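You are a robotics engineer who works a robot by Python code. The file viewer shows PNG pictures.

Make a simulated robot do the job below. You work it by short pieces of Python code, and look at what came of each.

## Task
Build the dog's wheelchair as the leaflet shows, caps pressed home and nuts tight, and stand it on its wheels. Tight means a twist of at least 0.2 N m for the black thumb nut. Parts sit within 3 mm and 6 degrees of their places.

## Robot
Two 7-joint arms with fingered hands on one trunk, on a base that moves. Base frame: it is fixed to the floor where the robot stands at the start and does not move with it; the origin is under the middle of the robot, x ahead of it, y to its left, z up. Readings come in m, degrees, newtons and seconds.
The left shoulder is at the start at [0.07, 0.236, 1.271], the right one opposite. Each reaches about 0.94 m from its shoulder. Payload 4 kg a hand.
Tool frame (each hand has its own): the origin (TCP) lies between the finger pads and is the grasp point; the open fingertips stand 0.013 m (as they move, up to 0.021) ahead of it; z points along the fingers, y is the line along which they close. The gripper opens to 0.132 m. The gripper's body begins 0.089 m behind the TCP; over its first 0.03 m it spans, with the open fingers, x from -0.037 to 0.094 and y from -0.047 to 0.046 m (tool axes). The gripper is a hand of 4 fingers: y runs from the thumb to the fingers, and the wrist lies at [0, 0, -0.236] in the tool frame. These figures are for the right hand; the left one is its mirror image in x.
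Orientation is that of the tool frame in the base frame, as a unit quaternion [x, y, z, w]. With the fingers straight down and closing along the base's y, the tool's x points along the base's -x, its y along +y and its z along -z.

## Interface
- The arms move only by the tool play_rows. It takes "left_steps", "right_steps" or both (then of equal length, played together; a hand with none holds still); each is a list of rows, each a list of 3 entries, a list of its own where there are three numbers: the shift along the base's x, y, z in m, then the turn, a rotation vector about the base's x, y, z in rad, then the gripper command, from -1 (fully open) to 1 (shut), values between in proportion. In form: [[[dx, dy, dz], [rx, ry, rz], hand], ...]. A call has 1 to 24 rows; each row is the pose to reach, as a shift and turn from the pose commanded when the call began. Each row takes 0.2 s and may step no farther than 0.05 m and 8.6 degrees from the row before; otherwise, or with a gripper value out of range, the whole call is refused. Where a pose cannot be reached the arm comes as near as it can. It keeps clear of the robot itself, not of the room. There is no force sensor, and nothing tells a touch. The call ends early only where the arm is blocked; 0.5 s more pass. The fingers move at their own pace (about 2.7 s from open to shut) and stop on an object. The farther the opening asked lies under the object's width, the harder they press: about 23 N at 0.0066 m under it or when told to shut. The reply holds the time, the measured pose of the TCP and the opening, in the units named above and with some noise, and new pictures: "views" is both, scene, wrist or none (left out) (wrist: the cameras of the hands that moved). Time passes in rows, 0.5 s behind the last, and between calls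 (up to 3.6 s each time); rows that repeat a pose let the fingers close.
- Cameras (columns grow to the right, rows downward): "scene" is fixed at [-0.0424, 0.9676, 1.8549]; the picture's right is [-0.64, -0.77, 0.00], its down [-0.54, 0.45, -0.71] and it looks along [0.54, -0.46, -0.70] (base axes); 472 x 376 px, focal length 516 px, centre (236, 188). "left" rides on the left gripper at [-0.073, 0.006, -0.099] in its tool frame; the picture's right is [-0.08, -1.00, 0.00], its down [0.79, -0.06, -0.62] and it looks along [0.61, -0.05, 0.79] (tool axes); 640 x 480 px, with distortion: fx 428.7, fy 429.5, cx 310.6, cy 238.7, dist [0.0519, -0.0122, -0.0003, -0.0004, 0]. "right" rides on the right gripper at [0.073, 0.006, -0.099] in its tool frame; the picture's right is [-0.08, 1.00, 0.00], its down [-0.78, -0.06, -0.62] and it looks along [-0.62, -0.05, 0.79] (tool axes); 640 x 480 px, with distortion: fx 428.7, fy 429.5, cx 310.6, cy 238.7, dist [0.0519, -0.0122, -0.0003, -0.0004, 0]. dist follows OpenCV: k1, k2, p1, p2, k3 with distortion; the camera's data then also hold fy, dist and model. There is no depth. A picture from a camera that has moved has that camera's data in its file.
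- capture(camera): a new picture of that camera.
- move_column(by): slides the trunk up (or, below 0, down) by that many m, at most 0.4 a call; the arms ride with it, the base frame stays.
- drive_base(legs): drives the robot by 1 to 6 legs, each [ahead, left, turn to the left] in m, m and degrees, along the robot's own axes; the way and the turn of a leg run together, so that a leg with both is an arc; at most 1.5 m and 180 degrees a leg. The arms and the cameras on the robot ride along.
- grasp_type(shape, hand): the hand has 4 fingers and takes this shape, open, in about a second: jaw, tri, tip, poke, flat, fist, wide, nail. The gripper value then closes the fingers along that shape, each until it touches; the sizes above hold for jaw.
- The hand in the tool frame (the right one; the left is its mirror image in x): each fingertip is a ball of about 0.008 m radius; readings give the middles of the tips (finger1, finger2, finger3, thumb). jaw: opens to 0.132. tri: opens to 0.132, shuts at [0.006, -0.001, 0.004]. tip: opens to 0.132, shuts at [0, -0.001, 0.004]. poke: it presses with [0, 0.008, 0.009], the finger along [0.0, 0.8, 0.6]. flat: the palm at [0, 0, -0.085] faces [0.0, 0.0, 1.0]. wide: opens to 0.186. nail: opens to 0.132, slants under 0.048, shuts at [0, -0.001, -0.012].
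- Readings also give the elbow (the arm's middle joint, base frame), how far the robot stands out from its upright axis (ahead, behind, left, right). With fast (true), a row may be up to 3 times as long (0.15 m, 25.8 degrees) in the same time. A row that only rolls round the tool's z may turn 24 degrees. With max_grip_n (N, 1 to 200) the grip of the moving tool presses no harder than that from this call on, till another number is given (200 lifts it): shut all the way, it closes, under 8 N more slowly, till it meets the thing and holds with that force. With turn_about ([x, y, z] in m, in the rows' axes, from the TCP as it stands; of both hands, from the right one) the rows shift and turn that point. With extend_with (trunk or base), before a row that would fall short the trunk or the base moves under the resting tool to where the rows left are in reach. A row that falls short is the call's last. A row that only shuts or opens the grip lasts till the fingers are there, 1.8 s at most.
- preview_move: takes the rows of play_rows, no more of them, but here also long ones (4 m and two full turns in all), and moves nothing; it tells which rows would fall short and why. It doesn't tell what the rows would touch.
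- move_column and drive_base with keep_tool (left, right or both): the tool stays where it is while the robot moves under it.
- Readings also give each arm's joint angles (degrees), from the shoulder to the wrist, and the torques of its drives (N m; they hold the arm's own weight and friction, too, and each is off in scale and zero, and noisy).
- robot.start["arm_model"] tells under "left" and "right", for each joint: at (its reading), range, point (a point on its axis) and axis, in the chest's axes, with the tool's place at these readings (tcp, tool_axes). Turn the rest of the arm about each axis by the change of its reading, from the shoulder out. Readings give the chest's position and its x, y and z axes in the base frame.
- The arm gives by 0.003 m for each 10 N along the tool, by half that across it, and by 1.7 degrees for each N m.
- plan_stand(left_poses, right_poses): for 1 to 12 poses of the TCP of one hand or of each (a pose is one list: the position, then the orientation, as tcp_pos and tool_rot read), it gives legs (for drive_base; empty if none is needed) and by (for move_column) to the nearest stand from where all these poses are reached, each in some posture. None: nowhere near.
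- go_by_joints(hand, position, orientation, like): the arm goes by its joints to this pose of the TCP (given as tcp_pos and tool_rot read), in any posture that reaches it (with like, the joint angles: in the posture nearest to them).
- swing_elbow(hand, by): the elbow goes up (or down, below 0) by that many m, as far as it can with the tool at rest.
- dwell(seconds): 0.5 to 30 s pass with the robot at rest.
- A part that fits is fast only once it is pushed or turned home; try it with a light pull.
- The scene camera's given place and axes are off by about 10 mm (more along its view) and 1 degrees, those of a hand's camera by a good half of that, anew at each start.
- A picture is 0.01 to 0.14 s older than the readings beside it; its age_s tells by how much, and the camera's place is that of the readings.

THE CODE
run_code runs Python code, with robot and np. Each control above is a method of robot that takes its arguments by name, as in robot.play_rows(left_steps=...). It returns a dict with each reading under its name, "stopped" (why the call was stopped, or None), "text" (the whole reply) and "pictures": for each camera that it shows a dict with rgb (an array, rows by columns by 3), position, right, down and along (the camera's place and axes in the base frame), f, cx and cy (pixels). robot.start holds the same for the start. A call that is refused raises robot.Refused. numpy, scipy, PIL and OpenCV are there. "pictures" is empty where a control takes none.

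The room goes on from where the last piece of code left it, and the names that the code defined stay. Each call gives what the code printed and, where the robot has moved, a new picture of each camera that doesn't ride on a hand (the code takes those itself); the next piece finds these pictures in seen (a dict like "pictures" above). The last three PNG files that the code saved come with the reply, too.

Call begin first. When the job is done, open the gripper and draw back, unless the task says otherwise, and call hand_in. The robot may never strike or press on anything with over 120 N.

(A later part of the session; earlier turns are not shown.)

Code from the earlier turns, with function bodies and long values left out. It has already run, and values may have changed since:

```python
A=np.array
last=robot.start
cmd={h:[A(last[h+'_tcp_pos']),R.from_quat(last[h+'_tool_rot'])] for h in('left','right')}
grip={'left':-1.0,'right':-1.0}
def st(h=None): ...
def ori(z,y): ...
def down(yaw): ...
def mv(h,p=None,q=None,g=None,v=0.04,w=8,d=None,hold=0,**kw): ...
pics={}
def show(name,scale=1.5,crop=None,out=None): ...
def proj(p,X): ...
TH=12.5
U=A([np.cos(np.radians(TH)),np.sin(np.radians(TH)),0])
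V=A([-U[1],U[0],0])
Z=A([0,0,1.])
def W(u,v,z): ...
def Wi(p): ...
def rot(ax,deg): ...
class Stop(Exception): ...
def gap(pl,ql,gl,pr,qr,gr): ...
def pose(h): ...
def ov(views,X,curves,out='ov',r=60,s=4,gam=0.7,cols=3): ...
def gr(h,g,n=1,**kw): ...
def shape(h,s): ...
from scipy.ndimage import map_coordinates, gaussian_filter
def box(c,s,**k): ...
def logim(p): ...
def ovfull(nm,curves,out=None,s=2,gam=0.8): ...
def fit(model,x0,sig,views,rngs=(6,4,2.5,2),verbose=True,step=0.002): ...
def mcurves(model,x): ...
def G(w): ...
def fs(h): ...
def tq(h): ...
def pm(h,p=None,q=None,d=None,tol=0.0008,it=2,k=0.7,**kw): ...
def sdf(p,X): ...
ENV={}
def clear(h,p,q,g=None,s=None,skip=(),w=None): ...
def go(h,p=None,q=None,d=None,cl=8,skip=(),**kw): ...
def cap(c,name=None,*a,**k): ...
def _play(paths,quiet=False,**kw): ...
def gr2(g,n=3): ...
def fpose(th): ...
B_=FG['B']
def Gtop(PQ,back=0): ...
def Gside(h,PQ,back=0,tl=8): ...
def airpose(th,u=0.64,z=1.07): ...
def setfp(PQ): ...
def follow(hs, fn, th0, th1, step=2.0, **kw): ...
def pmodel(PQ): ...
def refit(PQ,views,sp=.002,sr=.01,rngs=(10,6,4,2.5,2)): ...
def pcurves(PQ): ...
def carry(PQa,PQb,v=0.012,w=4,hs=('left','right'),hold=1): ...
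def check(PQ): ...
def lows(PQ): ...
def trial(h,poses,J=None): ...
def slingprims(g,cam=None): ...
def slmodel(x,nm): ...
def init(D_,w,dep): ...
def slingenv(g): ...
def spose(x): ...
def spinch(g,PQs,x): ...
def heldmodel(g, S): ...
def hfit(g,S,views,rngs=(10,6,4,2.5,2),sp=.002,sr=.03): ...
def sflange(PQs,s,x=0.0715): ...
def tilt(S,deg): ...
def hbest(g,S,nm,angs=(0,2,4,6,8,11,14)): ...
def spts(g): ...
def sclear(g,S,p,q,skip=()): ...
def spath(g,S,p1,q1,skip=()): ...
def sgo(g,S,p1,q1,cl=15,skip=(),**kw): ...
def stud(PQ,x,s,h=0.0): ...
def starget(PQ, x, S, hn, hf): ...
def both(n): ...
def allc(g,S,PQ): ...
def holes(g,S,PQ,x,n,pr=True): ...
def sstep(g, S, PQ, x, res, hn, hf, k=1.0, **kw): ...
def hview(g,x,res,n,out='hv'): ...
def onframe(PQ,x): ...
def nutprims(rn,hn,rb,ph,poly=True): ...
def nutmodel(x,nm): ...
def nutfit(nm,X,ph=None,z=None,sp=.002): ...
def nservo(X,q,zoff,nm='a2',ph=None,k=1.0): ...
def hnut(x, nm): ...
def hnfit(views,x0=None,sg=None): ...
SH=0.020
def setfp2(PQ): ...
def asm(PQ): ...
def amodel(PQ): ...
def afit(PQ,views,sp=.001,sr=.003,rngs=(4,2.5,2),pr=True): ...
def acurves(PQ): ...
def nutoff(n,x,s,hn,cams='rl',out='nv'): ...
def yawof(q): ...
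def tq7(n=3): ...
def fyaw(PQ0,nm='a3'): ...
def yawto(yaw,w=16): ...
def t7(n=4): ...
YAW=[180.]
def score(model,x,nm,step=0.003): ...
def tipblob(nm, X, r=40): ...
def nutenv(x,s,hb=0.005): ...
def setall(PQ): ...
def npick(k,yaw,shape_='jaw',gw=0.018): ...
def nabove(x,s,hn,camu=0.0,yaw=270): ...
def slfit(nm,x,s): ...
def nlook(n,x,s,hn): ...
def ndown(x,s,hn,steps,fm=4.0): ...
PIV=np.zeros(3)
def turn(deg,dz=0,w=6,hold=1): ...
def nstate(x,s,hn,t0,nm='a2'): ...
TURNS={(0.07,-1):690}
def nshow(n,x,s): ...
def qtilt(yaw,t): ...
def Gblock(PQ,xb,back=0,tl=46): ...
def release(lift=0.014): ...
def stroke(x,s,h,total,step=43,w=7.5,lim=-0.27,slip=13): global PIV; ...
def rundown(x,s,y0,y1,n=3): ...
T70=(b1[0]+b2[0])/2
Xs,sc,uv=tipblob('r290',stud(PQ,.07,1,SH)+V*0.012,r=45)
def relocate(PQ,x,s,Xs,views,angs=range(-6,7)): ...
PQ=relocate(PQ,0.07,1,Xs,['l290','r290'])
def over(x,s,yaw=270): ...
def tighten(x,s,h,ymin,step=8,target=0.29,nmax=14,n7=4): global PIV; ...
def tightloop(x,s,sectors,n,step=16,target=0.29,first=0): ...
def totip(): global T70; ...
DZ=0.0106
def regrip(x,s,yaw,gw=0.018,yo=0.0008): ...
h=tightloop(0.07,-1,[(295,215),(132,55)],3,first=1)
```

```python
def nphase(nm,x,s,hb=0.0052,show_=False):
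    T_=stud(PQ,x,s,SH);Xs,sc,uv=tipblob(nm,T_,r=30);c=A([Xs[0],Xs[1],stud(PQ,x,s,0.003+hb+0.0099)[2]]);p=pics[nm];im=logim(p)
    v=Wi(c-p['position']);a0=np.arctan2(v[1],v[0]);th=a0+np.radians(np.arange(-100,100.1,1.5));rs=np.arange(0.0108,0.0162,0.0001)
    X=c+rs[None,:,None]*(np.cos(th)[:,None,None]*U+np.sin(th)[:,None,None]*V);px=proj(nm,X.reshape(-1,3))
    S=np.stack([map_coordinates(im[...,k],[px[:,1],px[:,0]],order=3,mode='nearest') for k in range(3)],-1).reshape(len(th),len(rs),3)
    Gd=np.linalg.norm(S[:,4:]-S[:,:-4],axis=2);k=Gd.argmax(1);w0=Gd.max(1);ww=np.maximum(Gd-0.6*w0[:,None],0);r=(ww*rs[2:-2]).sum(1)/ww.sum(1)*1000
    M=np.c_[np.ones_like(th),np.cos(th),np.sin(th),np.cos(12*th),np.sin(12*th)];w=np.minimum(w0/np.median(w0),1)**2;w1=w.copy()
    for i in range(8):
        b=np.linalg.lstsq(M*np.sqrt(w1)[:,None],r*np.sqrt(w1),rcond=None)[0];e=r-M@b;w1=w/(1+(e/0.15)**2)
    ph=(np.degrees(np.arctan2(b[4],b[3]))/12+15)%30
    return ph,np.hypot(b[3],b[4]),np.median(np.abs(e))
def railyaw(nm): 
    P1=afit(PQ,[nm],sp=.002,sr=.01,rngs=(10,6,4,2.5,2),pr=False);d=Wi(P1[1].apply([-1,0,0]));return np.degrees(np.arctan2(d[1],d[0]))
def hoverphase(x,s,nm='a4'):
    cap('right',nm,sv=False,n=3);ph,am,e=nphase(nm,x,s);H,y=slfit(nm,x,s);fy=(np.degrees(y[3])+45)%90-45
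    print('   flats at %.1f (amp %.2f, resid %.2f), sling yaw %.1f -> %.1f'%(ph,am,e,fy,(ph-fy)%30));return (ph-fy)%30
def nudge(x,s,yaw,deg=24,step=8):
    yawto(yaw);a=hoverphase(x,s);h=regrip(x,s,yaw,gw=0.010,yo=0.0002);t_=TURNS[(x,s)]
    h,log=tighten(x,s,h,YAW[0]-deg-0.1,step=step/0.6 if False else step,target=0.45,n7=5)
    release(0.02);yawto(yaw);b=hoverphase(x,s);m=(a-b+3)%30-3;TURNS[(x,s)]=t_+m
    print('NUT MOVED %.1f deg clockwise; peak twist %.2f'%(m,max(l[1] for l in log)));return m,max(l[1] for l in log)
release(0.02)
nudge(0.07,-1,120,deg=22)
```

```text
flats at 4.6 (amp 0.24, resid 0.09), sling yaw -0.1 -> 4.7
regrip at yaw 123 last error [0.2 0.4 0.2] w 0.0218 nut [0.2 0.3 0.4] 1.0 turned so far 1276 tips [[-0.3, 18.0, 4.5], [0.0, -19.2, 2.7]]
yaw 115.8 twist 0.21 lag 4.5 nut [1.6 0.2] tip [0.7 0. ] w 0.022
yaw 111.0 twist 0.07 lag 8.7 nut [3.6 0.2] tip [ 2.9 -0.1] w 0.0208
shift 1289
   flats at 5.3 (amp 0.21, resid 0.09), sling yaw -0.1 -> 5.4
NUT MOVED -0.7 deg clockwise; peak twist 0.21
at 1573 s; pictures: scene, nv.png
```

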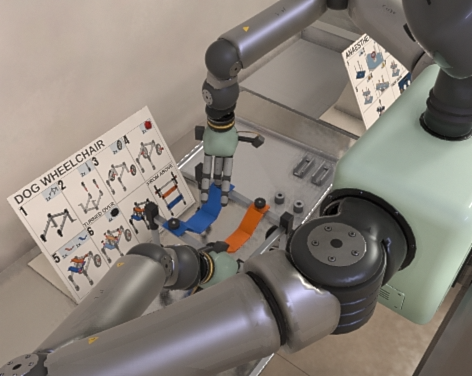

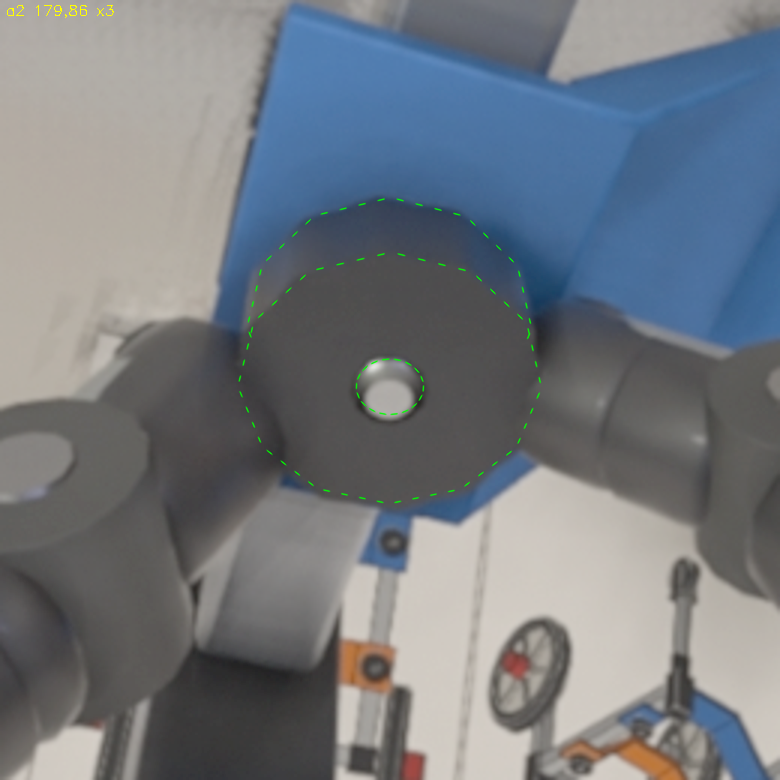

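```python
mv('right',d=Z*0.025,v=0.015);shape('right','tri');gr('right',G(0.040));mv('right',d=-Z*0.025,v=0.01)
XO=0.0075
def regrip3(x,s,yaw,dz=0.0118):
    global PIV
    yawto(yaw);T_=stud(PQ,x,s,SH);zb=stud(PQ,x,s,0.003+0.0052)[2];ph=None;q=down(yaw+TH)
    for it,(zo,k) in enumerate(((0.012,1.0),(0.0,0.7),(0.0,0.5),(0,0.5),(0,0.5))):
        cap('right','a2',sv=False,n=2);Xs,sc,uv=tipblob('a2',T_,r=35);P,Q=pics['a2']['pose']
        if sc<25: raise Stop('no stud tip seen %.0f'%sc)
        xf_=nutfit('a2',Xs,ph,z=zb,sp=.0008);ph=xf_[3];Xn=W(*xf_[:3])
        if np.linalg.norm((Xn-Xs)[:2])>0.002: Xn=Xs
        d=A([Xn[0],Xn[1],zb+dz+zo])-q.apply([XO,0,0])-P
        if (it>=2 and np.linalg.norm(d[:2])<0.0008 and abs(d[2])<0.0008) or it==4: break
        if it>0:d[:2]*=k
        if it>=2:d[2]*=0.7
        mv('right',cmd['right'][0]+d,q*Q.inv()*cmd['right'][1],v=0.005,hold=1)
    gr('right',G(0.028));print((A(last['right_fingertips'])*1000).round(1).tolist());w=gr('right',G(0.004),n=2)
    cap('right','a2',sv=False,n=2);P,Q=pics['a2']['pose'];Xs,sc,uv=tipblob('a2',T_,r=35);c=Q.inv().apply(A([Xs[0],Xs[1],zb+0.0099])-P)
    h=fit(hnut,[*c,0,0,0],[.0008,.0008,.0002,.01,.01,.2],['a2'],rngs=(5,3,2,1.5),step=0.001,verbose=False)
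    print('last error',(Wi(d)*1000).round(1),'w',w,'nut',(h[:3]*1000).round(1),'tips',(A(last['right_fingertips'])*1000).round(1).tolist())
    ov(['a2'],P-Z*0.005,mcurves(hnut,h),'nv0',r=130,s=3,gam=0.6);return h
yawto(285);a=hoverphase(0.07,-1)
h=regrip3(0.07,-1,285);print(t7(6),T70)
```

```text
flats at 5.1 (amp 0.21, resid 0.09), sling yaw 0.3 -> 4.8
[[22.7, 21.6, 4.8], [-0.7, 22.2, 5.0], [-22.6, 102.7, -11.3], [0.6, -24.7, 4.5]]
last error [ 0.1 -0.4  0.2] w 0.016 nut [7.9 0.1 0.9] tips [[23.0, 13.3, 4.7], [0.0, 15.5, 4.8], [-23.3, 85.5, 0.9], [-0.5, -17.6, 3.0]]
(np.float64(-0.12333333333333334), np.float64(0.05185449728701349)) -0.10666666666666667
at 1592 s; pictures: scene, nv0.png
```

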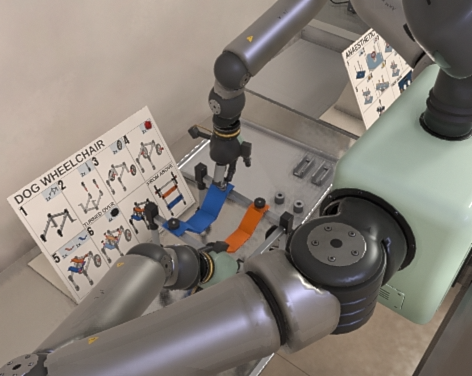

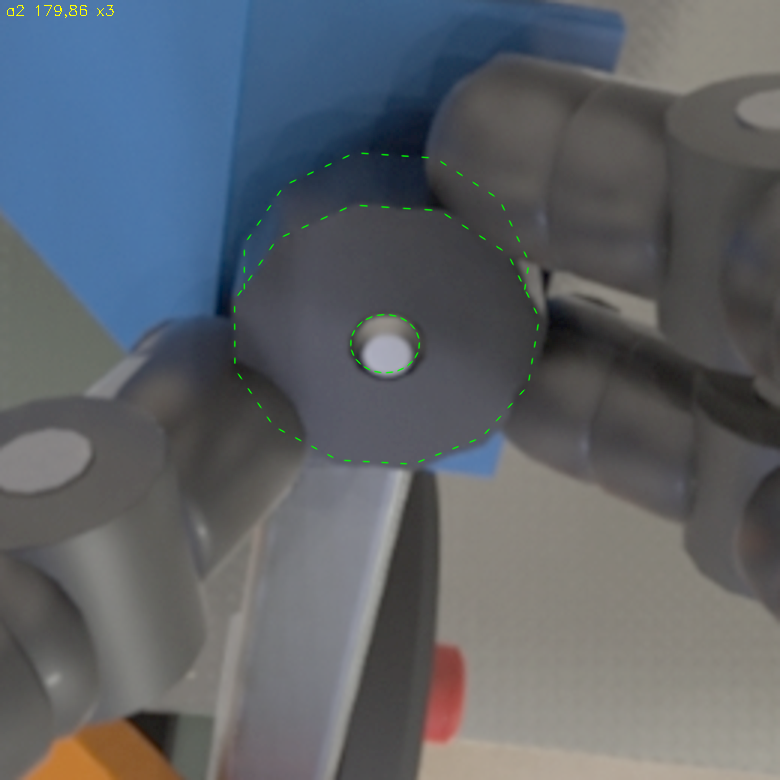

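```python
def twist3(x,s,h,total=28,step=4,target=0.42,n7=5):
    global PIV
    c=h[:3].copy();c0=c.copy();log=[]
    for i in range(int(round(total/step))):
        PIV=A([c[0],c[1],0]);turn(step,w=2,hold=0);YAW[0]-=step;t,sd=t7(n7)
        cap('right','a2',sv=False,n=2);P,Q=pics['a2']['pose'];Xs,sc,uv=tipblob('a2',P+Q.apply(c)+Z*0.002,r=30);off=Q.inv().apply(Xs-P);c=A([off[0],off[1],c[2]])
        log.append(t-T70);print('yaw %.1f twist %.2f'%(yawof(Q),t-T70),'tip',(off[:2]*1000).round(1),'w',last['right_gripper_width'])
        if t-T70>target or np.hypot(*(c-c0)[:2])>0.003:break
    PIV=np.zeros(3);return log
def release3(lift=0.02):
    gr('right',G(0.040));mv('right',d=Z*lift,v=0.007)
log=twist3(0.07,-1,h);ov(['a2'],pics['a2']['pose'][0]-Z*0.005,[],'nv',r=130,s=3,gam=0.6)
release3();b=hoverphase(0.07,-1);print('moved',(a-b+3)%30-3)
```

```text
yaw 281.2 twist 0.09 tip [8.7 0.2] w 0.0154
yaw 277.1 twist 0.18 tip [8.9 0. ] w 0.0155
yaw 273.1 twist 0.21 tip [ 9.4 -0. ] w 0.0151
yaw 269.3 twist 0.27 tip [10.  -0.1] w 0.0148
yaw 265.2 twist 0.30 tip [10.3  0. ] w 0.0144
yaw 261.3 twist 0.34 tip [10.2 -0. ] w 0.0144
yaw 257.3 twist 0.36 tip [10.3 -0. ] w 0.0144
   flats at 26.1 (amp 0.26, resid 0.08), sling yaw -0.3 -> 26.3
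moved 8.42938460528444
at 1614 s; pictures: scene, nv.png
```

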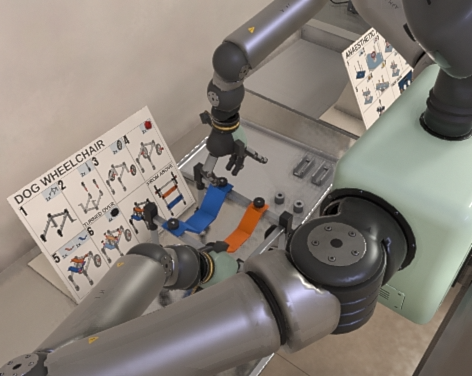

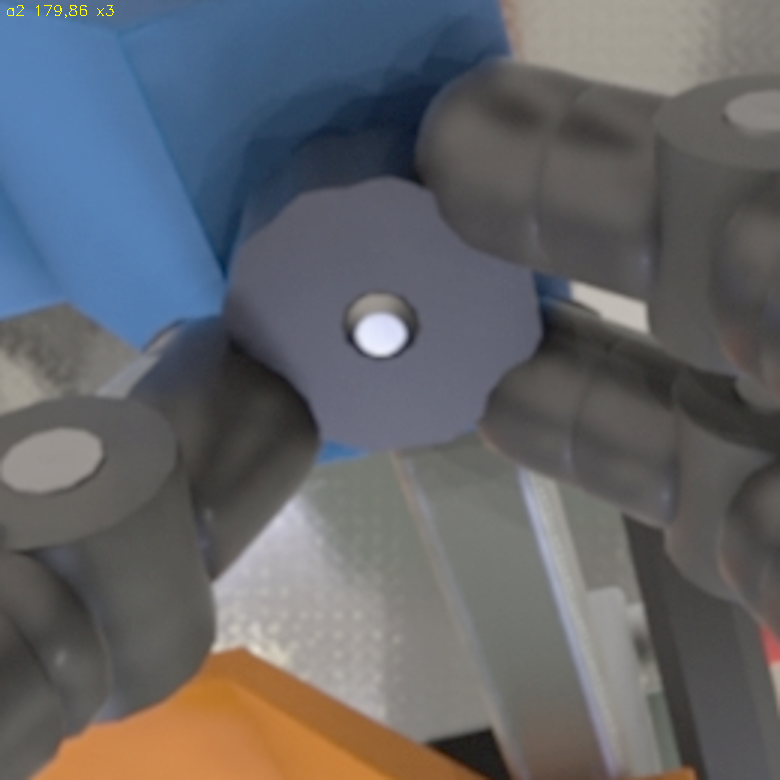

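```python
PEAK={(0.07,-1):0.36}
def over(x,s,yaw=270,lift=0.02):
    hb=max(0.0080-TURNS[(x,s)]/360*0.001,0.0052);go('right',A([*cmd['right'][0][:2],1.055]),cl=3);yawto(yaw)
    p=stud(PQ,x,s,0.003+hb+0.012+lift);go('right',A([p[0],p[1],1.055]),down(yaw+TH),cl=10);go('right',p,cl=3,hold=1,v=0.015)
    both('291');Xs,sc,uv=tipblob('r291',stud(PQ,x,s,SH));print(sc,Wi(Xs-stud(PQ,x,s,SH))*1000);return Xs
Xs=over(0.07,1,285);PQ=relocate(PQ,0.07,1,Xs,['l291','r291'],angs=range(-2,3));setall(PQ)
def topup(x,s,yaw=285,total=28):
    yawto(yaw);a=hoverphase(x,s);h=regrip3(x,s,yaw);log=twist3(x,s,h,total);release3();b=hoverphase(x,s);m=(a-b+3)%30-3;TURNS[(x,s)]+=m
    PEAK[(x,s)]=max(log);print('moved %.1f, peak %.2f'%(m,max(log)));return m,log
topup(0.07,1)
```

```text
84.07810301731364 [ 2.8492 -2.819   0.    ]
turn -1 frame at [[0.7206, 0.2821], [0.722, 0.4521], [0.6106, 0.283], [0.612, 0.453]] z [0.9772, 0.9773, 0.9765, 0.9766]
   flats at 2.7 (amp 0.26, resid 0.14), sling yaw -0.0 -> 2.7
[[22.9, 22.3, 4.2], [0.2, 22.1, 5.2], [-23.2, 97.5, -7.3], [-0.5, -23.8, 3.5]]
last error [ 0.3 -0.5 -1. ] w 0.0145 nut [7.4 0.9 2.6] tips [[23.0, 12.6, 3.7], [-0.7, 17.0, 4.4], [-23.7, 81.1, 1.9], [-0.4, -15.6, 3.6]]
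yaw 281.2 twist 0.05 tip [7.3 1.4] w 0.0147
yaw 277.3 twist 0.15 tip [7.2 1.5] w 0.0147
yaw 273.4 twist 0.27 tip [7.1 1.5] w 0.0141
yaw 269.7 twist 0.43 tip [6.9 1.7] w 0.0144
   flats at 3.4 (amp 0.38, resid 0.43), sling yaw -0.2 -> 3.6
moved -0.9, peak 0.43
at 1643 s; pictures: scene, nv0.png
```

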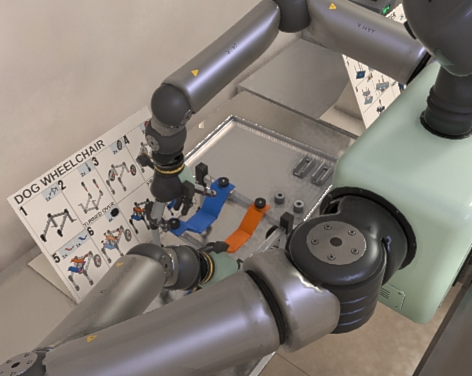

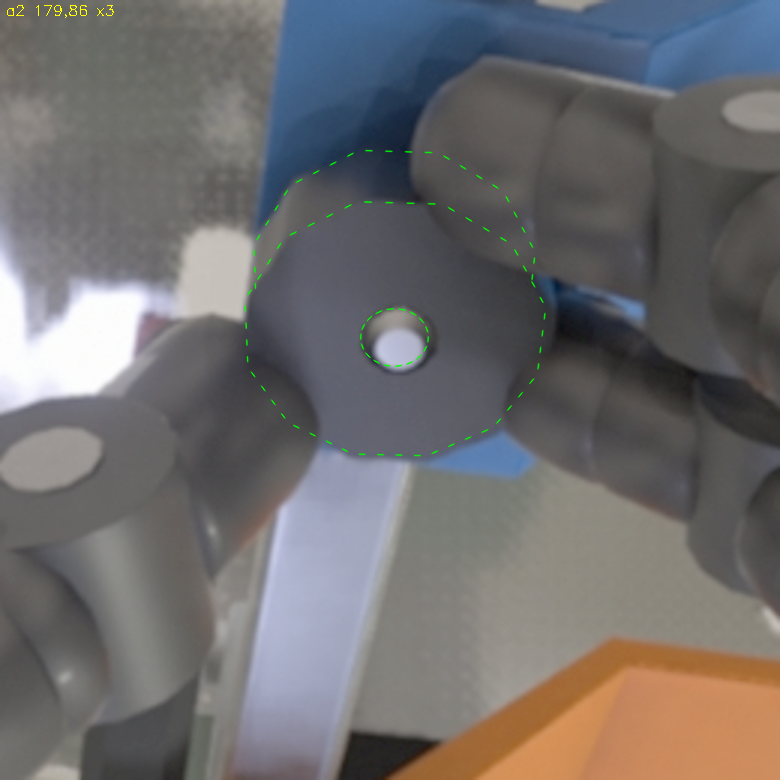

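```python
go('right',d=Z*0.025,cl=3);shape('right','jaw');gr('right',G(0.037))
Xs=over(0.18,-1,270,lift=0.014);PQ=relocate(PQ,0.18,-1,Xs,['l291','r291'],angs=range(-2,3));setall(PQ)
DZ=0.0118
def rundown(x,s,y0,y1,upto=950):
    first=True
    while TURNS[(x,s)]<upto-20:
        if not first: release()
        first=False;h=regrip(x,s,y0);h=stroke(x,s,h,min(YAW[0]-y1,upto-TURNS[(x,s)]),step=50,lim=-9)
        if stroke.why in('slip','torque','blocked'):break
    ov(['a2'],pics['a2']['pose'][0]-Z*0.005,mcurves(hnut,h),'nv',r=130,s=3,gam=0.6);print(TURNS);return h
h=rundown(0.18,-1,315,50)
```

```text
41.8779614343711 [-2.2932 -2.1298  0.    ]
turn -1 frame at [[0.7184, 0.2779], [0.7223, 0.4479], [0.6084, 0.2805], [0.6124, 0.4504]] z [0.9785, 0.9786, 0.9775, 0.9776]
regrip at yaw 328 last error [-0.2 -0.3  0.3] w 0.0191 nut [0.  0.9 1.6] 0.3 turned so far 225 tips [[-0.8, 18.5, 6.1], [0.2, -19.2, 3.5]]
yaw 278 J7 -90 over 8.4 xy [0.7 0.7] lagz 4.4 Fz 2.3 t7 -0.11 nut [0.1 0.7 1.6] 2.3 w 0.0189 proud -0.1
yaw 228 J7 -41 over 7.3 xy [1.  0.7] lagz 3.4 Fz -2.1 t7 -0.14 nut [-0.6  0.6  1.6] 2.9 w 0.0194 proud 0.1
yaw 178 J7 8 over 6.9 xy [ 0.2 -0.3] lagz 3.1 Fz 1.6 t7 -0.14 nut [-0.2  0.3  1.5] 4.4 w 0.0197 proud 0.2
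yaw 128 J7 58 over 7.5 xy [-0.2  0.6] lagz 3.8 Fz 1.3 t7 -0.06 nut [-0.6  0.   1.5] 4.7 w 0.0194 proud 0.1
yaw 78 J7 108 over 7.6 xy [ 0.4 -0.6] lagz 4.0 Fz 2.8 t7 0.04 nut [0.1 0.4 1.4] 6.1 w 0.0193 proud 0.5
yaw 50 J7 136 over 6.5 xy [-0.6 -0.2] lagz 3.0 Fz 1.1 t7 -0.18 nut [-0.4  0.1  1.4] 6.5 w 0.0188 proud 0.7
regrip at yaw 328 last error [-1.4 -0.4 -0.5] w 0.0201 nut [-0.8  0.7  2.9] -0.7 turned so far 503 tips [[0.3, 21.0, 5.0], [-0.2, -20.6, 3.8]]
yaw 278 J7 -88 over 5.4 xy [-1.5  0.1] lagz 3.6 Fz -1.8 t7 -0.18 nut [-0.5  0.8  2.9] 4.1 w 0.0196 proud 1.1
yaw 228 J7 -38 over 5.4 xy [-2.1 -0.3] lagz 3.7 Fz 1.4 t7 -0.13 nut [-1.   0.2  2.8] 5.7 w 0.019 proud 1.1
yaw 178 J7 10 over 5.9 xy [-2.3  0.4] lagz 4.3 Fz 2.1 t7 -0.09 nut [-1.5  1.3  2.8] 8.5 w 0.0182 proud 1.2
yaw 128 J7 59 over 4.4 xy [-0.7 -0.9] lagz 3.0 Fz 2.6 t7 -0.17 nut [-1.8  1.6  2.8] 11.7 w 0.0181 proud 1.3
yaw 78 J7 109 over 5.3 xy [-1.9 -1.6] lagz 4.0 Fz 4.5 t7 -0.13 nut [-1.8  1.3  2.8] 13.0 w 0.0178 proud 1.4
stop: slip
{(0.07, -1): np.float64(1275.1248987505671), (0.18, -1): np.float64(752.9062337948076), (0.18, 1): 225, (0.07, 1): np.float64(1408.6699363440657)}
at 1698 s; pictures: scene, nv.png
```

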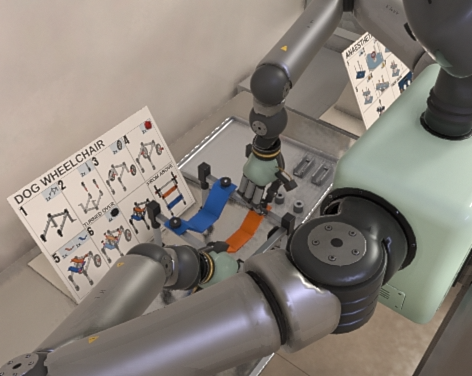

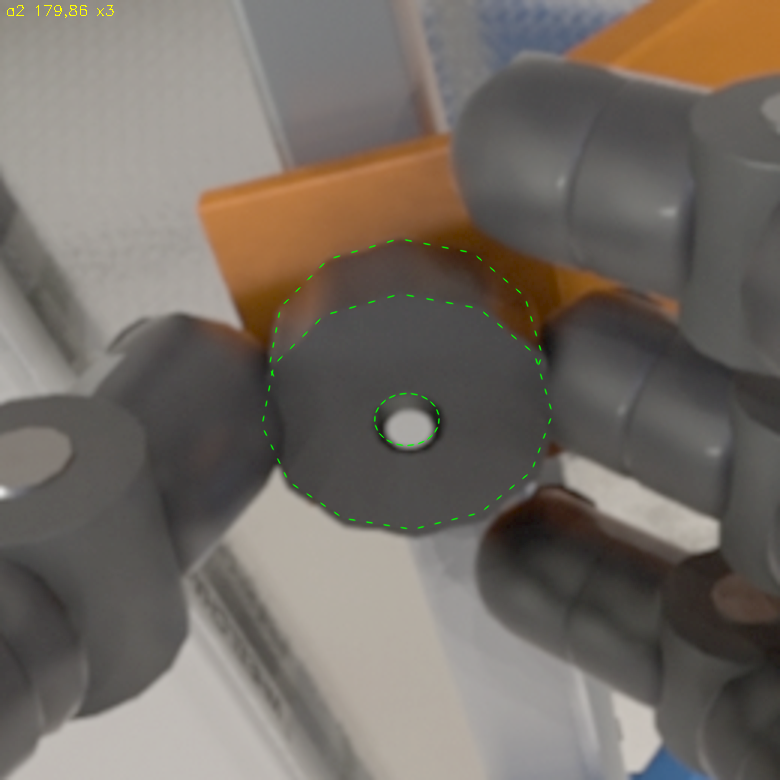

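```python
release();mv('right',d=Z*0.03,v=0.015,hold=1);print('free, going up',(Wi(pose('right')[0]-cmd['right'][0])*1000).round(1));st('right')
yawto(270);shape('right','tri');gr('right',G(0.040))
mv('right',d=-Z*0.024,v=0.005,hold=1);print('free, going down',(Wi(pose('right')[0]-cmd['right'][0])*1000).round(1));st('right')
yawto(300);turn(8);YAW[0]-=8;b1=t7(8);yawto(110);turn(8);YAW[0]-=8;b2=t7(8);print('no load',b1,b2,T70)
ENV['blk']=([box([xx,ss*B_,0.012],[0.0224,0.0224,0.024]) for xx in(0,0.255) for ss in(-1,1)],*PQ)
def sweepclear(x,s,y):
    q=down(y+TH);p=stud(PQ,x,s,0.003+0.0052+0.0118)-q.apply([XO,0,0]);c=clear('right',p,q,g=G(0.03),skip=('frame','blue','orange','nRB' if (x,s)==(.07,-1) else 'nRO' if (x,s)==(.18,-1) else 'nLO' if (x,s)==(.18,1) else 'nLB'))
    sp=p+q.apply([[-0.023,yy,zz] for yy,zz in((0.078,0.004),(0.088,0.0),(0.1,-0.01))]);o=dict(c)
    for k in c:
        pr,P,Q=ENV[k];o[k]=min(c[k],min(sdf(a,Q.inv().apply(sp-P)).min() for a in pr)-0.009)
    n=min(o,key=o.get);return n,round(o[n]*1000),round(gap(*cmd['left'],grip['left'],p,q,G(0.03))*1000)
print([(y,*sweepclear(.18,-1,y)) for y in range(40,351,15)])
```

```text
free, going up [-2.  -0.2  3.8]
right t 1701.9 p [0.5274 0.4048 1.042 ] dp [-1.6328 -0.2109  3.4849] dr [-0.28  0.06  0.1 ] w 0.0371 J [109.3, 26.0, -112.2, 127.7, -68.7, 5.9, 111.6]
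free, going down [-0.  -0.4  2.1]
right t 1710.7 p [0.5294 0.403  1.0165] dp [ 0.3672 -2.0109  1.9849] dr [-0.11  0.06  0.13] w 0.0398 J [116.3, 19.5, -125.7, 127.5, -55.2, 4.6, -78.3]
no load (np.float64(-0.0925), np.float64(0.03864906208435077)) (np.float64(-0.07875), np.float64(0.051341381944782126)) -0.10666666666666667
[(40, 'nRB', 19, 111), (55, 'nRB', 40, 116), (70, 'blk', 51, 115), (85, 'blk', 43, 109), (100, 'blk', 37, 107), (115, 'blk', 28, 110), (130, 'blk', 19, 107), (145, 'blk', 14, 102), (160, 'blk', 13, 101), (175, 'blk', 15, 106), (190, 'blk', -6, 114), (205, 'blk', -12, 125), (220, 'blk', 8, 134), (235, 'blk', 28, 129), (250, 'blk', 41, 121), (265, 'blk', 48, 114), (280, 'blk', 44, 110), (295, 'blk', 36, 110), (310, 'blk', 28, 113), (325, 'blk', 23, 120), (340, 'blk', 21, 129)]
at 1723 s; pictures: scene
```

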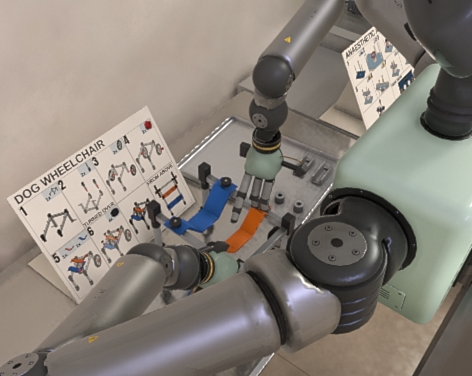

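```python
del ENV['blk'];T70=-0.097
def sweep3(x,s,h,ymin,target=0.35):
    global PIV
    c=h[:3].copy();c0=None;log=[];tl=0;why='sweep';i=0
    while True:
        sp=15 if tl<0.17 else 7
        if i==0: sp=10
        if YAW[0]-sp<ymin:break
        PIV=A([c[0],c[1],0]);turn(sp,dz=-0.001*sp/360,w=3,hold=0);YAW[0]-=sp;t,sd=t7(3 if tl<0.17 else 5);TURNS[(x,s)]+=sp;tl=t-T70;i+=1
        if tl>target-0.03: tl=(tl+t7(4)[0]-T70)/2
        cap('right','a2',sv=False,n=2);P,Q=pics['a2']['pose'];Xs,sc,uv=tipblob('a2',P+Q.apply(c)+Z*0.002,r=30);off=Q.inv().apply(Xs-P);c=A([off[0],off[1],c[2]])
        c0=c.copy() if c0 is None else c0
        log.append(tl);print('  yaw %.0f twist %.2f'%(yawof(Q),tl),'tip',(off[:2]*1000).round(1),'w',last['right_gripper_width'])
        if tl>target: why='torque';break
        if np.hypot(*(c-c0)[:2])>0.003 or last['right_gripper_width']<0.011: why='shift';break
    PIV=np.zeros(3);print(why,round(TURNS[(x,s)]));return why,log
def tight3(x,s,sectors,n,first=0):
    for i in range(n):
        y0,y1=sectors[(i+first)%2];h=regrip3(x,s,y0);why,log=sweep3(x,s,h,y1);release3()
        if why=='torque':break
    return why
why=tight3(0.18,-1,[(168,50),(335,232)],4)
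```

```text
[[23.1, 21.7, 5.1], [-0.3, 22.1, 4.9], [-22.1, 102.8, -12.6], [-0.3, -22.6, 3.1]]
last error [ 0.5 -0.1  0.1] w 0.0167 nut [ 7.6 -0.   1.3] tips [[22.9, 10.1, 4.3], [0.0, 15.6, 4.7], [-23.0, 84.6, 1.8], [-0.2, -18.0, 3.4]]
  yaw 158 twist 0.03 tip [8.3 0. ] w 0.0168
  yaw 143 twist 0.06 tip [8.  0.4] w 0.0168
  yaw 128 twist 0.02 tip [8.2 0.1] w 0.0167
  yaw 113 twist 0.03 tip [8.2 0.4] w 0.0161
  yaw 98 twist 0.03 tip [8.  0.1] w 0.0165
  yaw 83 twist 0.01 tip [8.1 0.4] w 0.0167
  yaw 68 twist 0.06 tip [8.  0.3] w 0.0165
  yaw 53 twist -0.03 tip [8.  0.1] w 0.0161
sweep 868
[[22.6, 22.1, 5.2], [0.7, 22.4, 5.2], [-22.8, 102.3, -11.7], [0.0, -23.7, 3.5]]
last error [-0.6  0.4 -0.1] w 0.017 nut [ 7.8 -0.4  1.8] tips [[23.4, 10.7, 4.5], [0.1, 15.3, 4.6], [-22.9, 81.2, 2.5], [-0.2, -18.9, 2.6]]
  yaw 325 twist 0.01 tip [7.7 0.1] w 0.0167
  yaw 310 twist 0.03 tip [8.  0.1] w 0.0164
  yaw 295 twist 0.05 tip [8.6 0.3] w 0.0162
  yaw 280 twist -0.02 tip [9.7 0.1] w 0.0162
  yaw 265 twist 0.01 tip [9.7 0. ] w 0.0165
  yaw 250 twist -0.01 tip [9.4 0.7] w 0.0171
  yaw 235 twist 0.03 tip [9.2 0.4] w 0.0169
sweep 968
[[22.1, 22.6, 4.8], [-0.4, 22.9, 4.9], [-23.5, 102.7, -12.1], [0.3, -24.2, 2.2]]
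last error [-0.2  0.5 -0.2] w 0.0169 nut [9.2 0.  1.3] tips [[22.9, 11.4, 5.1], [0.1, 17.0, 5.4], [-22.9, 81.6, 2.5], [0.3, -17.7, 2.1]]
  yaw 158 twist 0.01 tip [8.6 0.7] w 0.0164
  yaw 143 twist 0.09 tip [8.8 0.7] w 0.0164
  yaw 128 twist -0.03 tip [8.8 0.3] w 0.0161
  yaw 113 twist 0.01 tip [9.  0.1] w 0.0162
  yaw 98 twist 0.01 tip [ 9.4 -0. ] w 0.0159
  yaw 83 twist 0.05 tip [ 9.4 -0.4] w 0.0156
  yaw 68 twist 0.02 tip [9.5 0.1] w 0.016
  yaw 53 twist 0.06 tip [10.  -0.2] w 0.0156
sweep 1083
[[22.6, 22.3, 5.5], [0.3, 21.8, 4.1], [-23.5, 97.7, -7.2], [0.3, -24.2, 4.3]]
last error [-0.6  0.3  0.2] w 0.0162 nut [ 7.5 -0.7  1.5] tips [[23.4, 10.9, 4.2], [-0.6, 16.1, 5.1], [-23.2, 82.7, 2.4], [-0.2, -17.7, 3.0]]
  yaw 325 twist 0.10 tip [7.6 0. ] w 0.0164
  yaw 310 twist 0.04 tip [8.  0.1] w 0.0163
  yaw 295 twist 0.08 tip [8.5 0.2] w 0.0161
  yaw 280 twist 0.09 tip [ 9.8 -0. ] w 0.0157
  yaw 265 twist 0.05 tip [10.  -0.1] w 0.0156
  yaw 250 twist 0.08 tip [ 9.8 -0.4] w 0.0158
  yaw 235 twist 0.12 tip [ 9.8 -0.6] w 0.0157
sweep 1183
at 1847 s; pictures: scene, nv0.png
```

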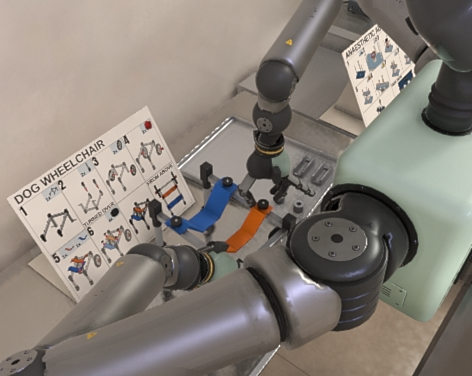

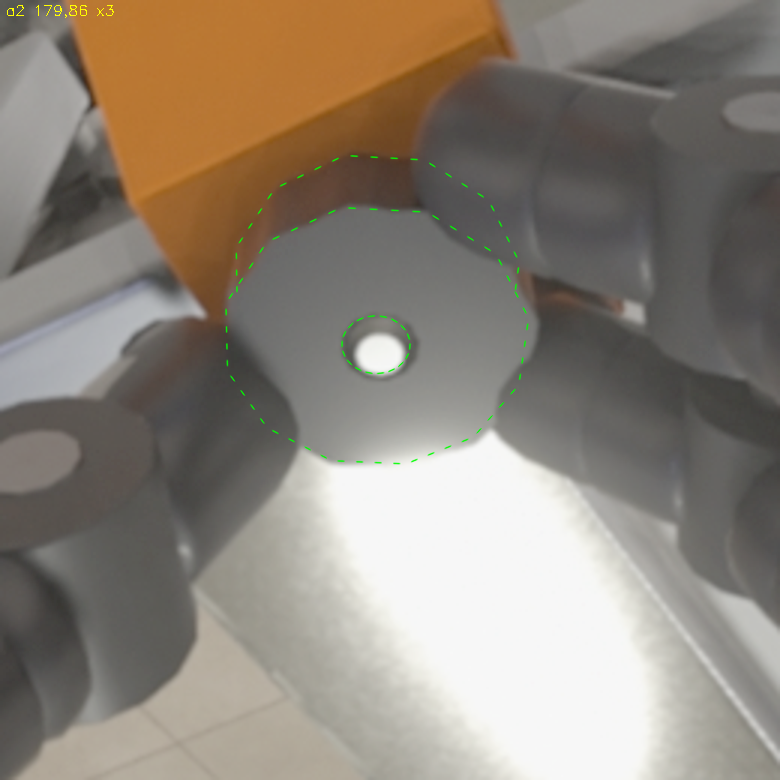

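```python
why=tight3(0.18,-1,[(168,50),(320,232)],3)
```

```text
[[22.7, 21.8, 5.3], [0.0, 22.7, 4.8], [-22.8, 98.2, -8.4], [0.0, -23.6, 3.5]]
last error [-0.2 -0.6  0.4] w 0.0145 nut [9.3 1.4 0.8] tips [[23.4, 10.8, 4.0], [-0.7, 17.1, 4.4], [-23.5, 89.5, -1.0], [-0.3, -16.8, 2.7]]
  yaw 158 twist 0.12 tip [8.8 1. ] w 0.014
  yaw 143 twist 0.19 tip [8.8 1.2] w 0.0138
  yaw 136 twist 0.14 tip [8.8 1.4] w 0.0132
  yaw 121 twist 0.14 tip [8.8 1.2] w 0.0131
  yaw 106 twist 0.21 tip [8.8 1.2] w 0.0131
  yaw 99 twist 0.23 tip [8.7 1.1] w 0.0132
  yaw 93 twist 0.22 tip [8.6 1.1] w 0.0132
  yaw 85 twist 0.27 tip [8.6 1.1] w 0.0132
  yaw 78 twist 0.24 tip [8.7 1. ] w 0.0133
  yaw 72 twist 0.27 tip [8.4 1.1] w 0.0133
  yaw 65 twist 0.28 tip [8.3 1.2] w 0.0133
  yaw 57 twist 0.35 tip [8.3 1. ] w 0.0133
  yaw 51 twist 0.35 tip [8.3 0.9] w 0.0133
sweep 1301
[[22.7, 21.7, 5.9], [-0.1, 22.0, 4.9], [-23.8, 103.1, -12.8], [-0.1, -22.6, 4.2]]
last error [-0.4  0.  -0.8] w 0.0157 nut [ 7.1 -0.1  2.1] tips [[22.8, 10.2, 3.7], [1.6, 16.2, 5.9], [-23.3, 82.0, 1.8], [-0.3, -17.5, 3.0]]
  yaw 311 twist 0.27 tip [7.8 0.3] w 0.0154
  yaw 304 twist 0.32 tip [8.6 0.3] w 0.0153
  yaw 297 twist 0.35 tip [9.8 0.3] w 0.0156
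  yaw 290 twist 0.46 tip [10.4  0.9] w 0.0156
torque 1332
at 1921 s; pictures: scene, nv0.png
```

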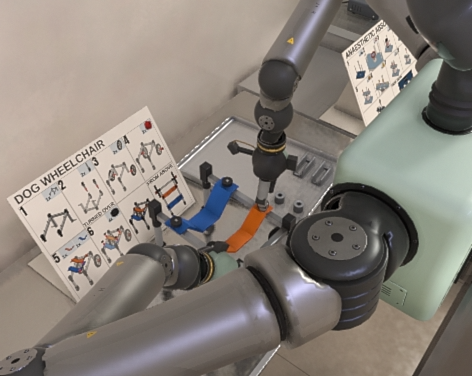

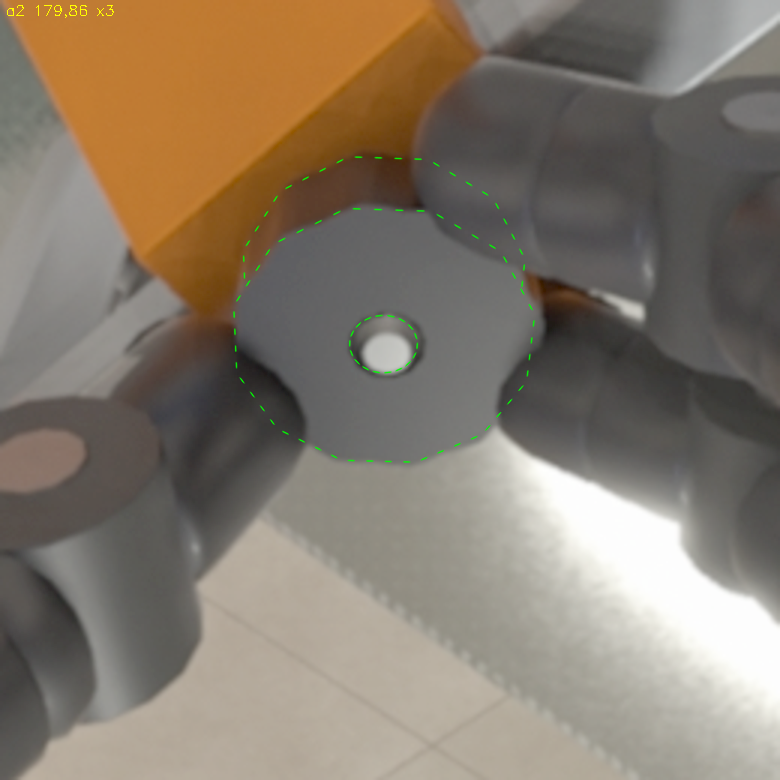

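```python
PEAK[(0.18,-1)]=0.46
yawto(270);both('300');Xs,sc,uv=tipblob('r300',stud(PQ,.18,-1,SH));PQ=relocate(PQ,0.18,-1,Xs,['l300','r300'],angs=range(-3,4));setall(PQ)
go('right',d=Z*0.04,cl=3);shape('right','jaw');gr('right',G(0.037))
gr('left',G(0.038))
p,q=cmd['left'];mv('left',p-q.apply(Z)*0.03,v=0.008);go('left',p-q.apply(Z)*0.085,cl=8)
def Gfront(PQ,back=0):
    p,q=Gblock(PQ,0.0,back);return p+PQ[1].apply([0,0.002,-0.001]),q
print({k:round(v*1000,1) for k,v in clear('left',*Gfront(PQ),g=G(0.034)).items() if v<0.06})
go('left',*Gfront(PQ,0.085),cl=15)
gr('left',G(0.034))
pm('left',*Gfront(PQ,0.035),cl=8,it=1)
cap('left','h201',sv=False);PQl=afit(PQ,['h201'],sp=.0015,sr=.002,rngs=(10,6,4,2.5,2));ovfull('h201',acurves(PQl),s=1.5)
```

```text
turn -2 frame at [[0.713, 0.2722], [0.7227, 0.442], [0.6031, 0.2785], [0.6129, 0.4483]] z [0.9781, 0.9785, 0.9774, 0.9778]
{'frame': np.float64(2.7), 'blue': np.float64(8.4), 'nLB': np.float64(10.2)}
left at [0.7957 0.4673 1.0221] err [1.5 0.1 0.3] [ 0.28 -0.21  0.  ] J [89.0, 42.6, -109.2, 87.3, -37.4, 30.8, -39.6]
frame off [-0.4  1.6  0.8] [ 0.01 -0.    0.01]
at 1936 s; pictures: scene, o_h201.png
```

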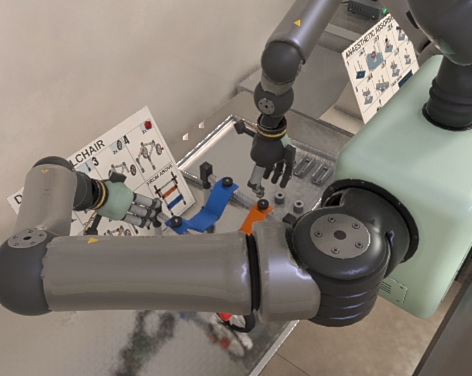

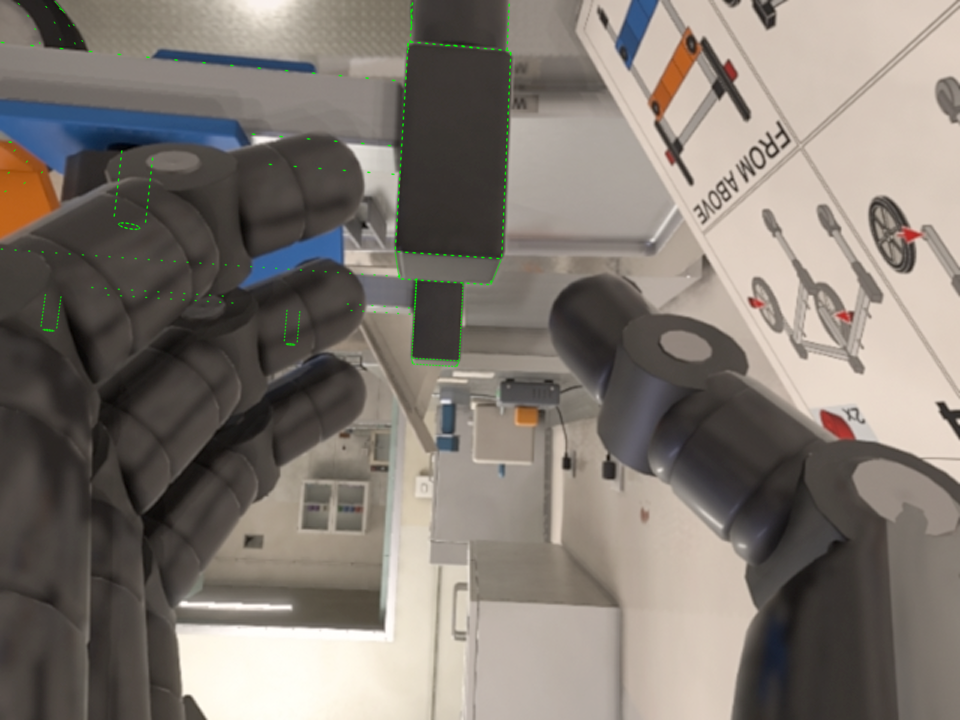

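```python
pm('left',*Gfront(PQl),cl=0.5,v=0.008,it=1)
gr('left',G(0.026));print(gr('left',G(0.0155),n=2),(A(last['left_fingertips'])*1000).round(1).tolist())
Xs=over(0.18,1,270,lift=0.014);PQ=relocate(PQ,0.18,1,Xs,['l291','r291'],angs=range(-2,3));setall(PQ)
show('l291',1.2)
def stroke(x,s,h,total,step=43,w=7.5,lim=-9,slip=20):
    global PIV
    t0=tq('right');h0=h.copy();done=0;why=None
    while done<total-1:
        d=min(step,total-done);PIV=A([h[0],h[1],0])
        ok=turn(d,dz=-0.001*d/360,w=w);YAW[0]-=d;done+=d;h=nstate(x,s,h,t0)
        if not ok: why='blocked'
        if np.degrees(h[5]-h0[5])>slip: why='slip'
        if np.hypot(*(h[:2]-h0[:2]))>0.0035: why='shift'
        if why: print('stop:',why);break
    PIV=np.zeros(3);TURNS[(x,s)]=TURNS.get((x,s),0)+done;stroke.why=why;return h
h=rundown(0.18,1,315,50,upto=1000)
```

```text
left at [0.7926 0.4443 0.9979] err [ 0.  -0.3  0.6] [-0.11  0.17 -0.11] J [85.8, 39.7, -108.7, 85.7, -35.5, 29.0, -39.0]
0.0188 [[-22.9, 14.7, 3.5], [-0.2, 19.8, 4.7], [23.4, 11.0, 2.8], [0.6, -16.9, 2.3]]
40.21707472323975 [-1.6495  0.0262  0.    ]
turn 0 frame at [[0.7118, 0.2727], [0.7212, 0.4424], [0.602, 0.2788], [0.6114, 0.4485]] z [0.9767, 0.9782, 0.9763, 0.9779]
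regrip at yaw 323 last error [-0.  -0.7  0.6] w 0.0188 nut [-0.   1.2  1.4] 1.8 turned so far 225 tips [[-0.6, 20.2, 6.1], [-0.6, -18.2, 4.0]]
yaw 273 J7 -74 over 8.3 xy [1.  0.8] lagz 4.4 Fz 2.0 t7 -0.13 nut [-0.   0.5  1.4] 7.8 w 0.0187 proud -0.5
yaw 223 J7 -28 over 8.2 xy [0.7 0.1] lagz 4.5 Fz 3.9 t7 -0.05 nut [0.1 0.5 1.4] 10.4 w 0.0188 proud -0.2
yaw 173 J7 20 over 8.2 xy [ 0.4 -0.1] lagz 4.6 Fz 2.7 t7 -0.13 nut [-0.2  1.1  1.4] 12.8 w 0.0187 proud -0.2
yaw 123 J7 71 over 7.5 xy [0.3 0.2] lagz 4.0 Fz 2.7 t7 -0.15 nut [0.2 1.3 1.4] 14.0 w 0.0178 proud -0.1
yaw 73 J7 121 over 9.2 xy [-0.8  0.4] lagz 5.9 Fz 3.1 t7 0.00 nut [0.8 1.7 1.4] 16.6 w 0.0177 proud 0.0
yaw 50 J7 143 over 8.3 xy [0.9 1.3] lagz 5.1 Fz 5.1 t7 -0.13 nut [0.8 1.3 1.4] 17.5 w 0.0188 proud 0.1
regrip at yaw 310 last error [-0.3  0.3 -0.1] w 0.0204 nut [-0.1  1.8  2.7] -0.6 turned so far 498 tips [[0.2, 20.9, 4.9], [0.0, -18.2, 2.4]]
yaw 260 J7 -61 over 6.0 xy [ 0.7 -0.6] lagz 4.9 Fz 0.4 t7 -0.14 nut [-0.2  1.4  2.7] 0.2 w 0.0194 proud 0.7
yaw 210 J7 -14 over 6.1 xy [ 1.1 -0.3] lagz 5.2 Fz 6.6 t7 -0.01 nut [-0.4  1.3  2.6] 0.6 w 0.0193 proud 0.6
yaw 160 J7 34 over 5.2 xy [ 0.8 -0.8] lagz 4.4 Fz 3.8 t7 0.01 nut [-0.8  1.5  2.6] 2.1 w 0.0193 proud 0.3
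yaw 110 J7 84 over 4.0 xy [ 0.7 -0.8] lagz 3.3 Fz 3.2 t7 -0.04 nut [-0.8  1.2  2.6] 4.7 w 0.0193 proud 0.8
yaw 60 J7 134 over 4.7 xy [ 1.4 -0.7] lagz 4.1 Fz 5.0 t7 0.02 nut [-0.8  1.2  2.5] 8.5 w 0.0187 proud 1.1
yaw 50 J7 143 over 4.3 xy [ 0.5 -0.7] lagz 3.7 Fz 6.1 t7 -0.01 nut [-1.   1.2  2.5] 13.4 w 0.0187 proud 1.2
regrip at yaw 307 last error [-0.2  0.2 -0.1] w 0.0192 nut [0.5 0.9 2.3] -1.0 turned so far 758 tips [[0.4, 20.6, 6.3], [0.3, -19.0, 3.9]]
yaw 257 J7 -59 over 5.0 xy [1.1 0.1] lagz 3.9 Fz 5.6 t7 -0.14 nut [0.5 1.6 2.3] -0.2 w 0.0193 proud 0.1
yaw 207 J7 -12 over 5.8 xy [ 0.1 -1.1] lagz 4.9 Fz 5.1 t7 -0.09 nut [0.3 1.1 2.3] 0.9 w 0.0181 proud 0.2
yaw 157 J7 36 over 5.9 xy [0.8 0.2] lagz 5.0 Fz 6.4 t7 -0.21 nut [0.6 1.6 2.2] 1.4 w 0.019 proud 0.4
yaw 108 J7 86 over 5.4 xy [ 0.3 -0.9] lagz 4.6 Fz 7.2 t7 -0.08 nut [0.3 1.3 2.2] 1.6 w 0.0195 proud 0.7
yaw 65 J7 128 over 5.9 xy [ 0.9 -0.3] lagz 5.2 Fz 7.1 t7 -0.07 nut [0.2 1.1 2.1] 2.7 w 0.0192 proud 1.3
{(0.07, -1): np.float64(1275.1248987505671), (0.18, -1): np.float64(1331.9062337948076), (0.18, 1): np.float64(1000.0), (0.07, 1): np.float64(1408.6699363440657)}
at 2013 s; pictures: scene, l291.png, nv.png
```

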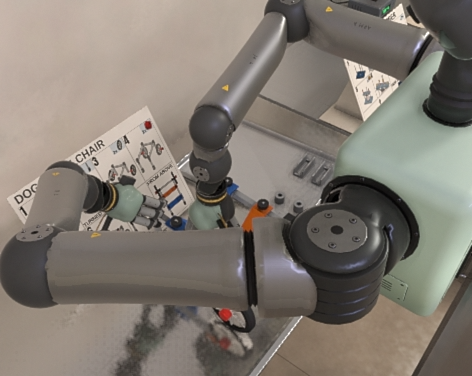

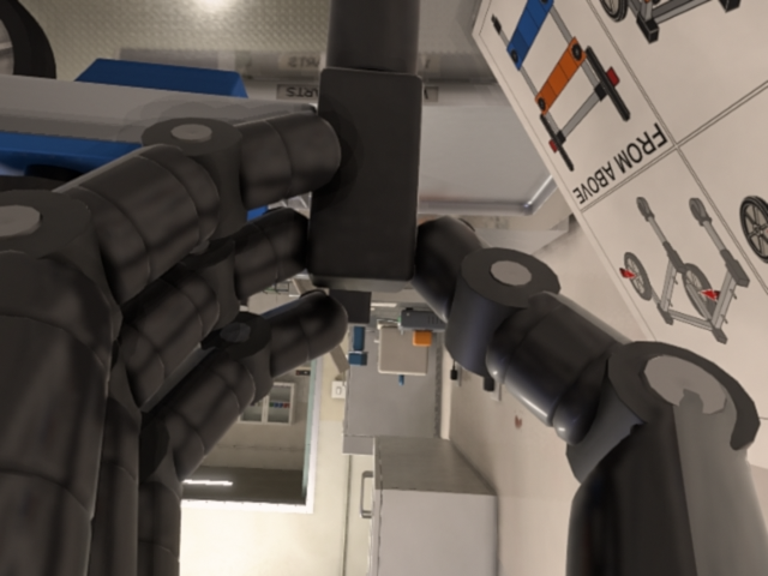

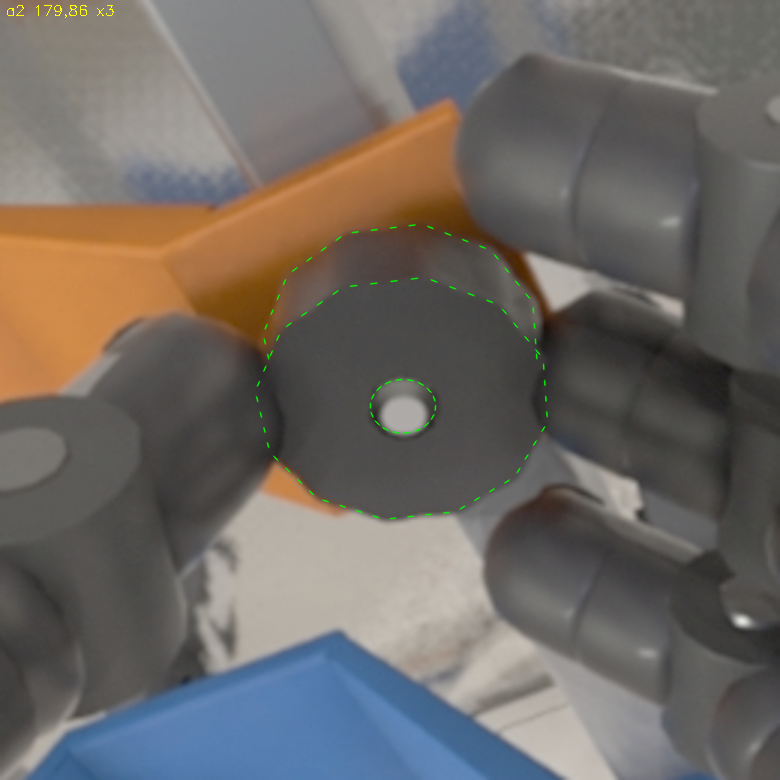

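```python
release();mv('right',d=Z*0.03,v=0.015,hold=1);yawto(270);fs('right');cmd['right'][1]=down(270+TH) if np.degrees((cmd['right'][1]*down(270+TH).inv()).magnitude())<0.6 else cmd['right'][1]
shape('right','tri');gr('right',G(0.040))
mv('right',d=-Z*0.024,v=0.005,hold=1)
ENV['blk']=([box([xx,ss*B_,0.012],[0.0224,0.0224,0.024]) for xx in(0,0.255) for ss in(-1,1)],*PQ)
print([(y,*sweepclear(.18,1,y)) for y in range(40,351,15)]);del ENV['blk']
yawto(300);turn(8);YAW[0]-=8;b1=t7(8);yawto(110);turn(8);YAW[0]-=8;b2=t7(8);print('no load',b1,b2,T70);st()
```

```text
[(40, 'nLB', 22, 49), (55, 'nLB', 43, 52), (70, 'blk', 50, 60), (85, 'blk', 43, 71), (100, 'blk', 36, 81), (115, 'blk', 27, 81), (130, 'blk', 18, 76), (145, 'blk', 13, 67), (160, 'blk', 13, 61), (175, 'blk', 13, 58), (190, 'blk', -8, 60), (205, 'blk', -10, 66), (220, 'blk', 11, 75), (235, 'blk', 30, 76), (250, 'blk', 43, 62), (265, 'blk', 49, 53), (280, 'nRO', 43, 49), (295, 'blk', 35, 53), (310, 'blk', 28, 62), (325, 'blk', 23, 61), (340, 'blk', 21, 57)]
no load (np.float64(-0.10375000000000001), np.float64(0.03276335605520289)) (np.float64(-0.11625), np.float64(0.06303520841561484)) -0.097
left t 2037.4 p [0.6777 0.6056 0.9986] dp [ 0.1256 -0.0188  1.3236] dr [-0.1   0.18  0.1 ] w 0.0172 J [85.8, 39.6, -108.7, 85.7, -35.5, 29.0, -39.0]
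right t 2037.4 p [0.5006 0.5685 1.0179] dp [-0.4131 -0.4653 -0.5248] dr [0.29 0.3  0.32] w 0.0412 J [100.7, -1.2, -107.8, 104.0, -69.5, 6.0, 92.4]
at 2037 s; pictures: scene
```

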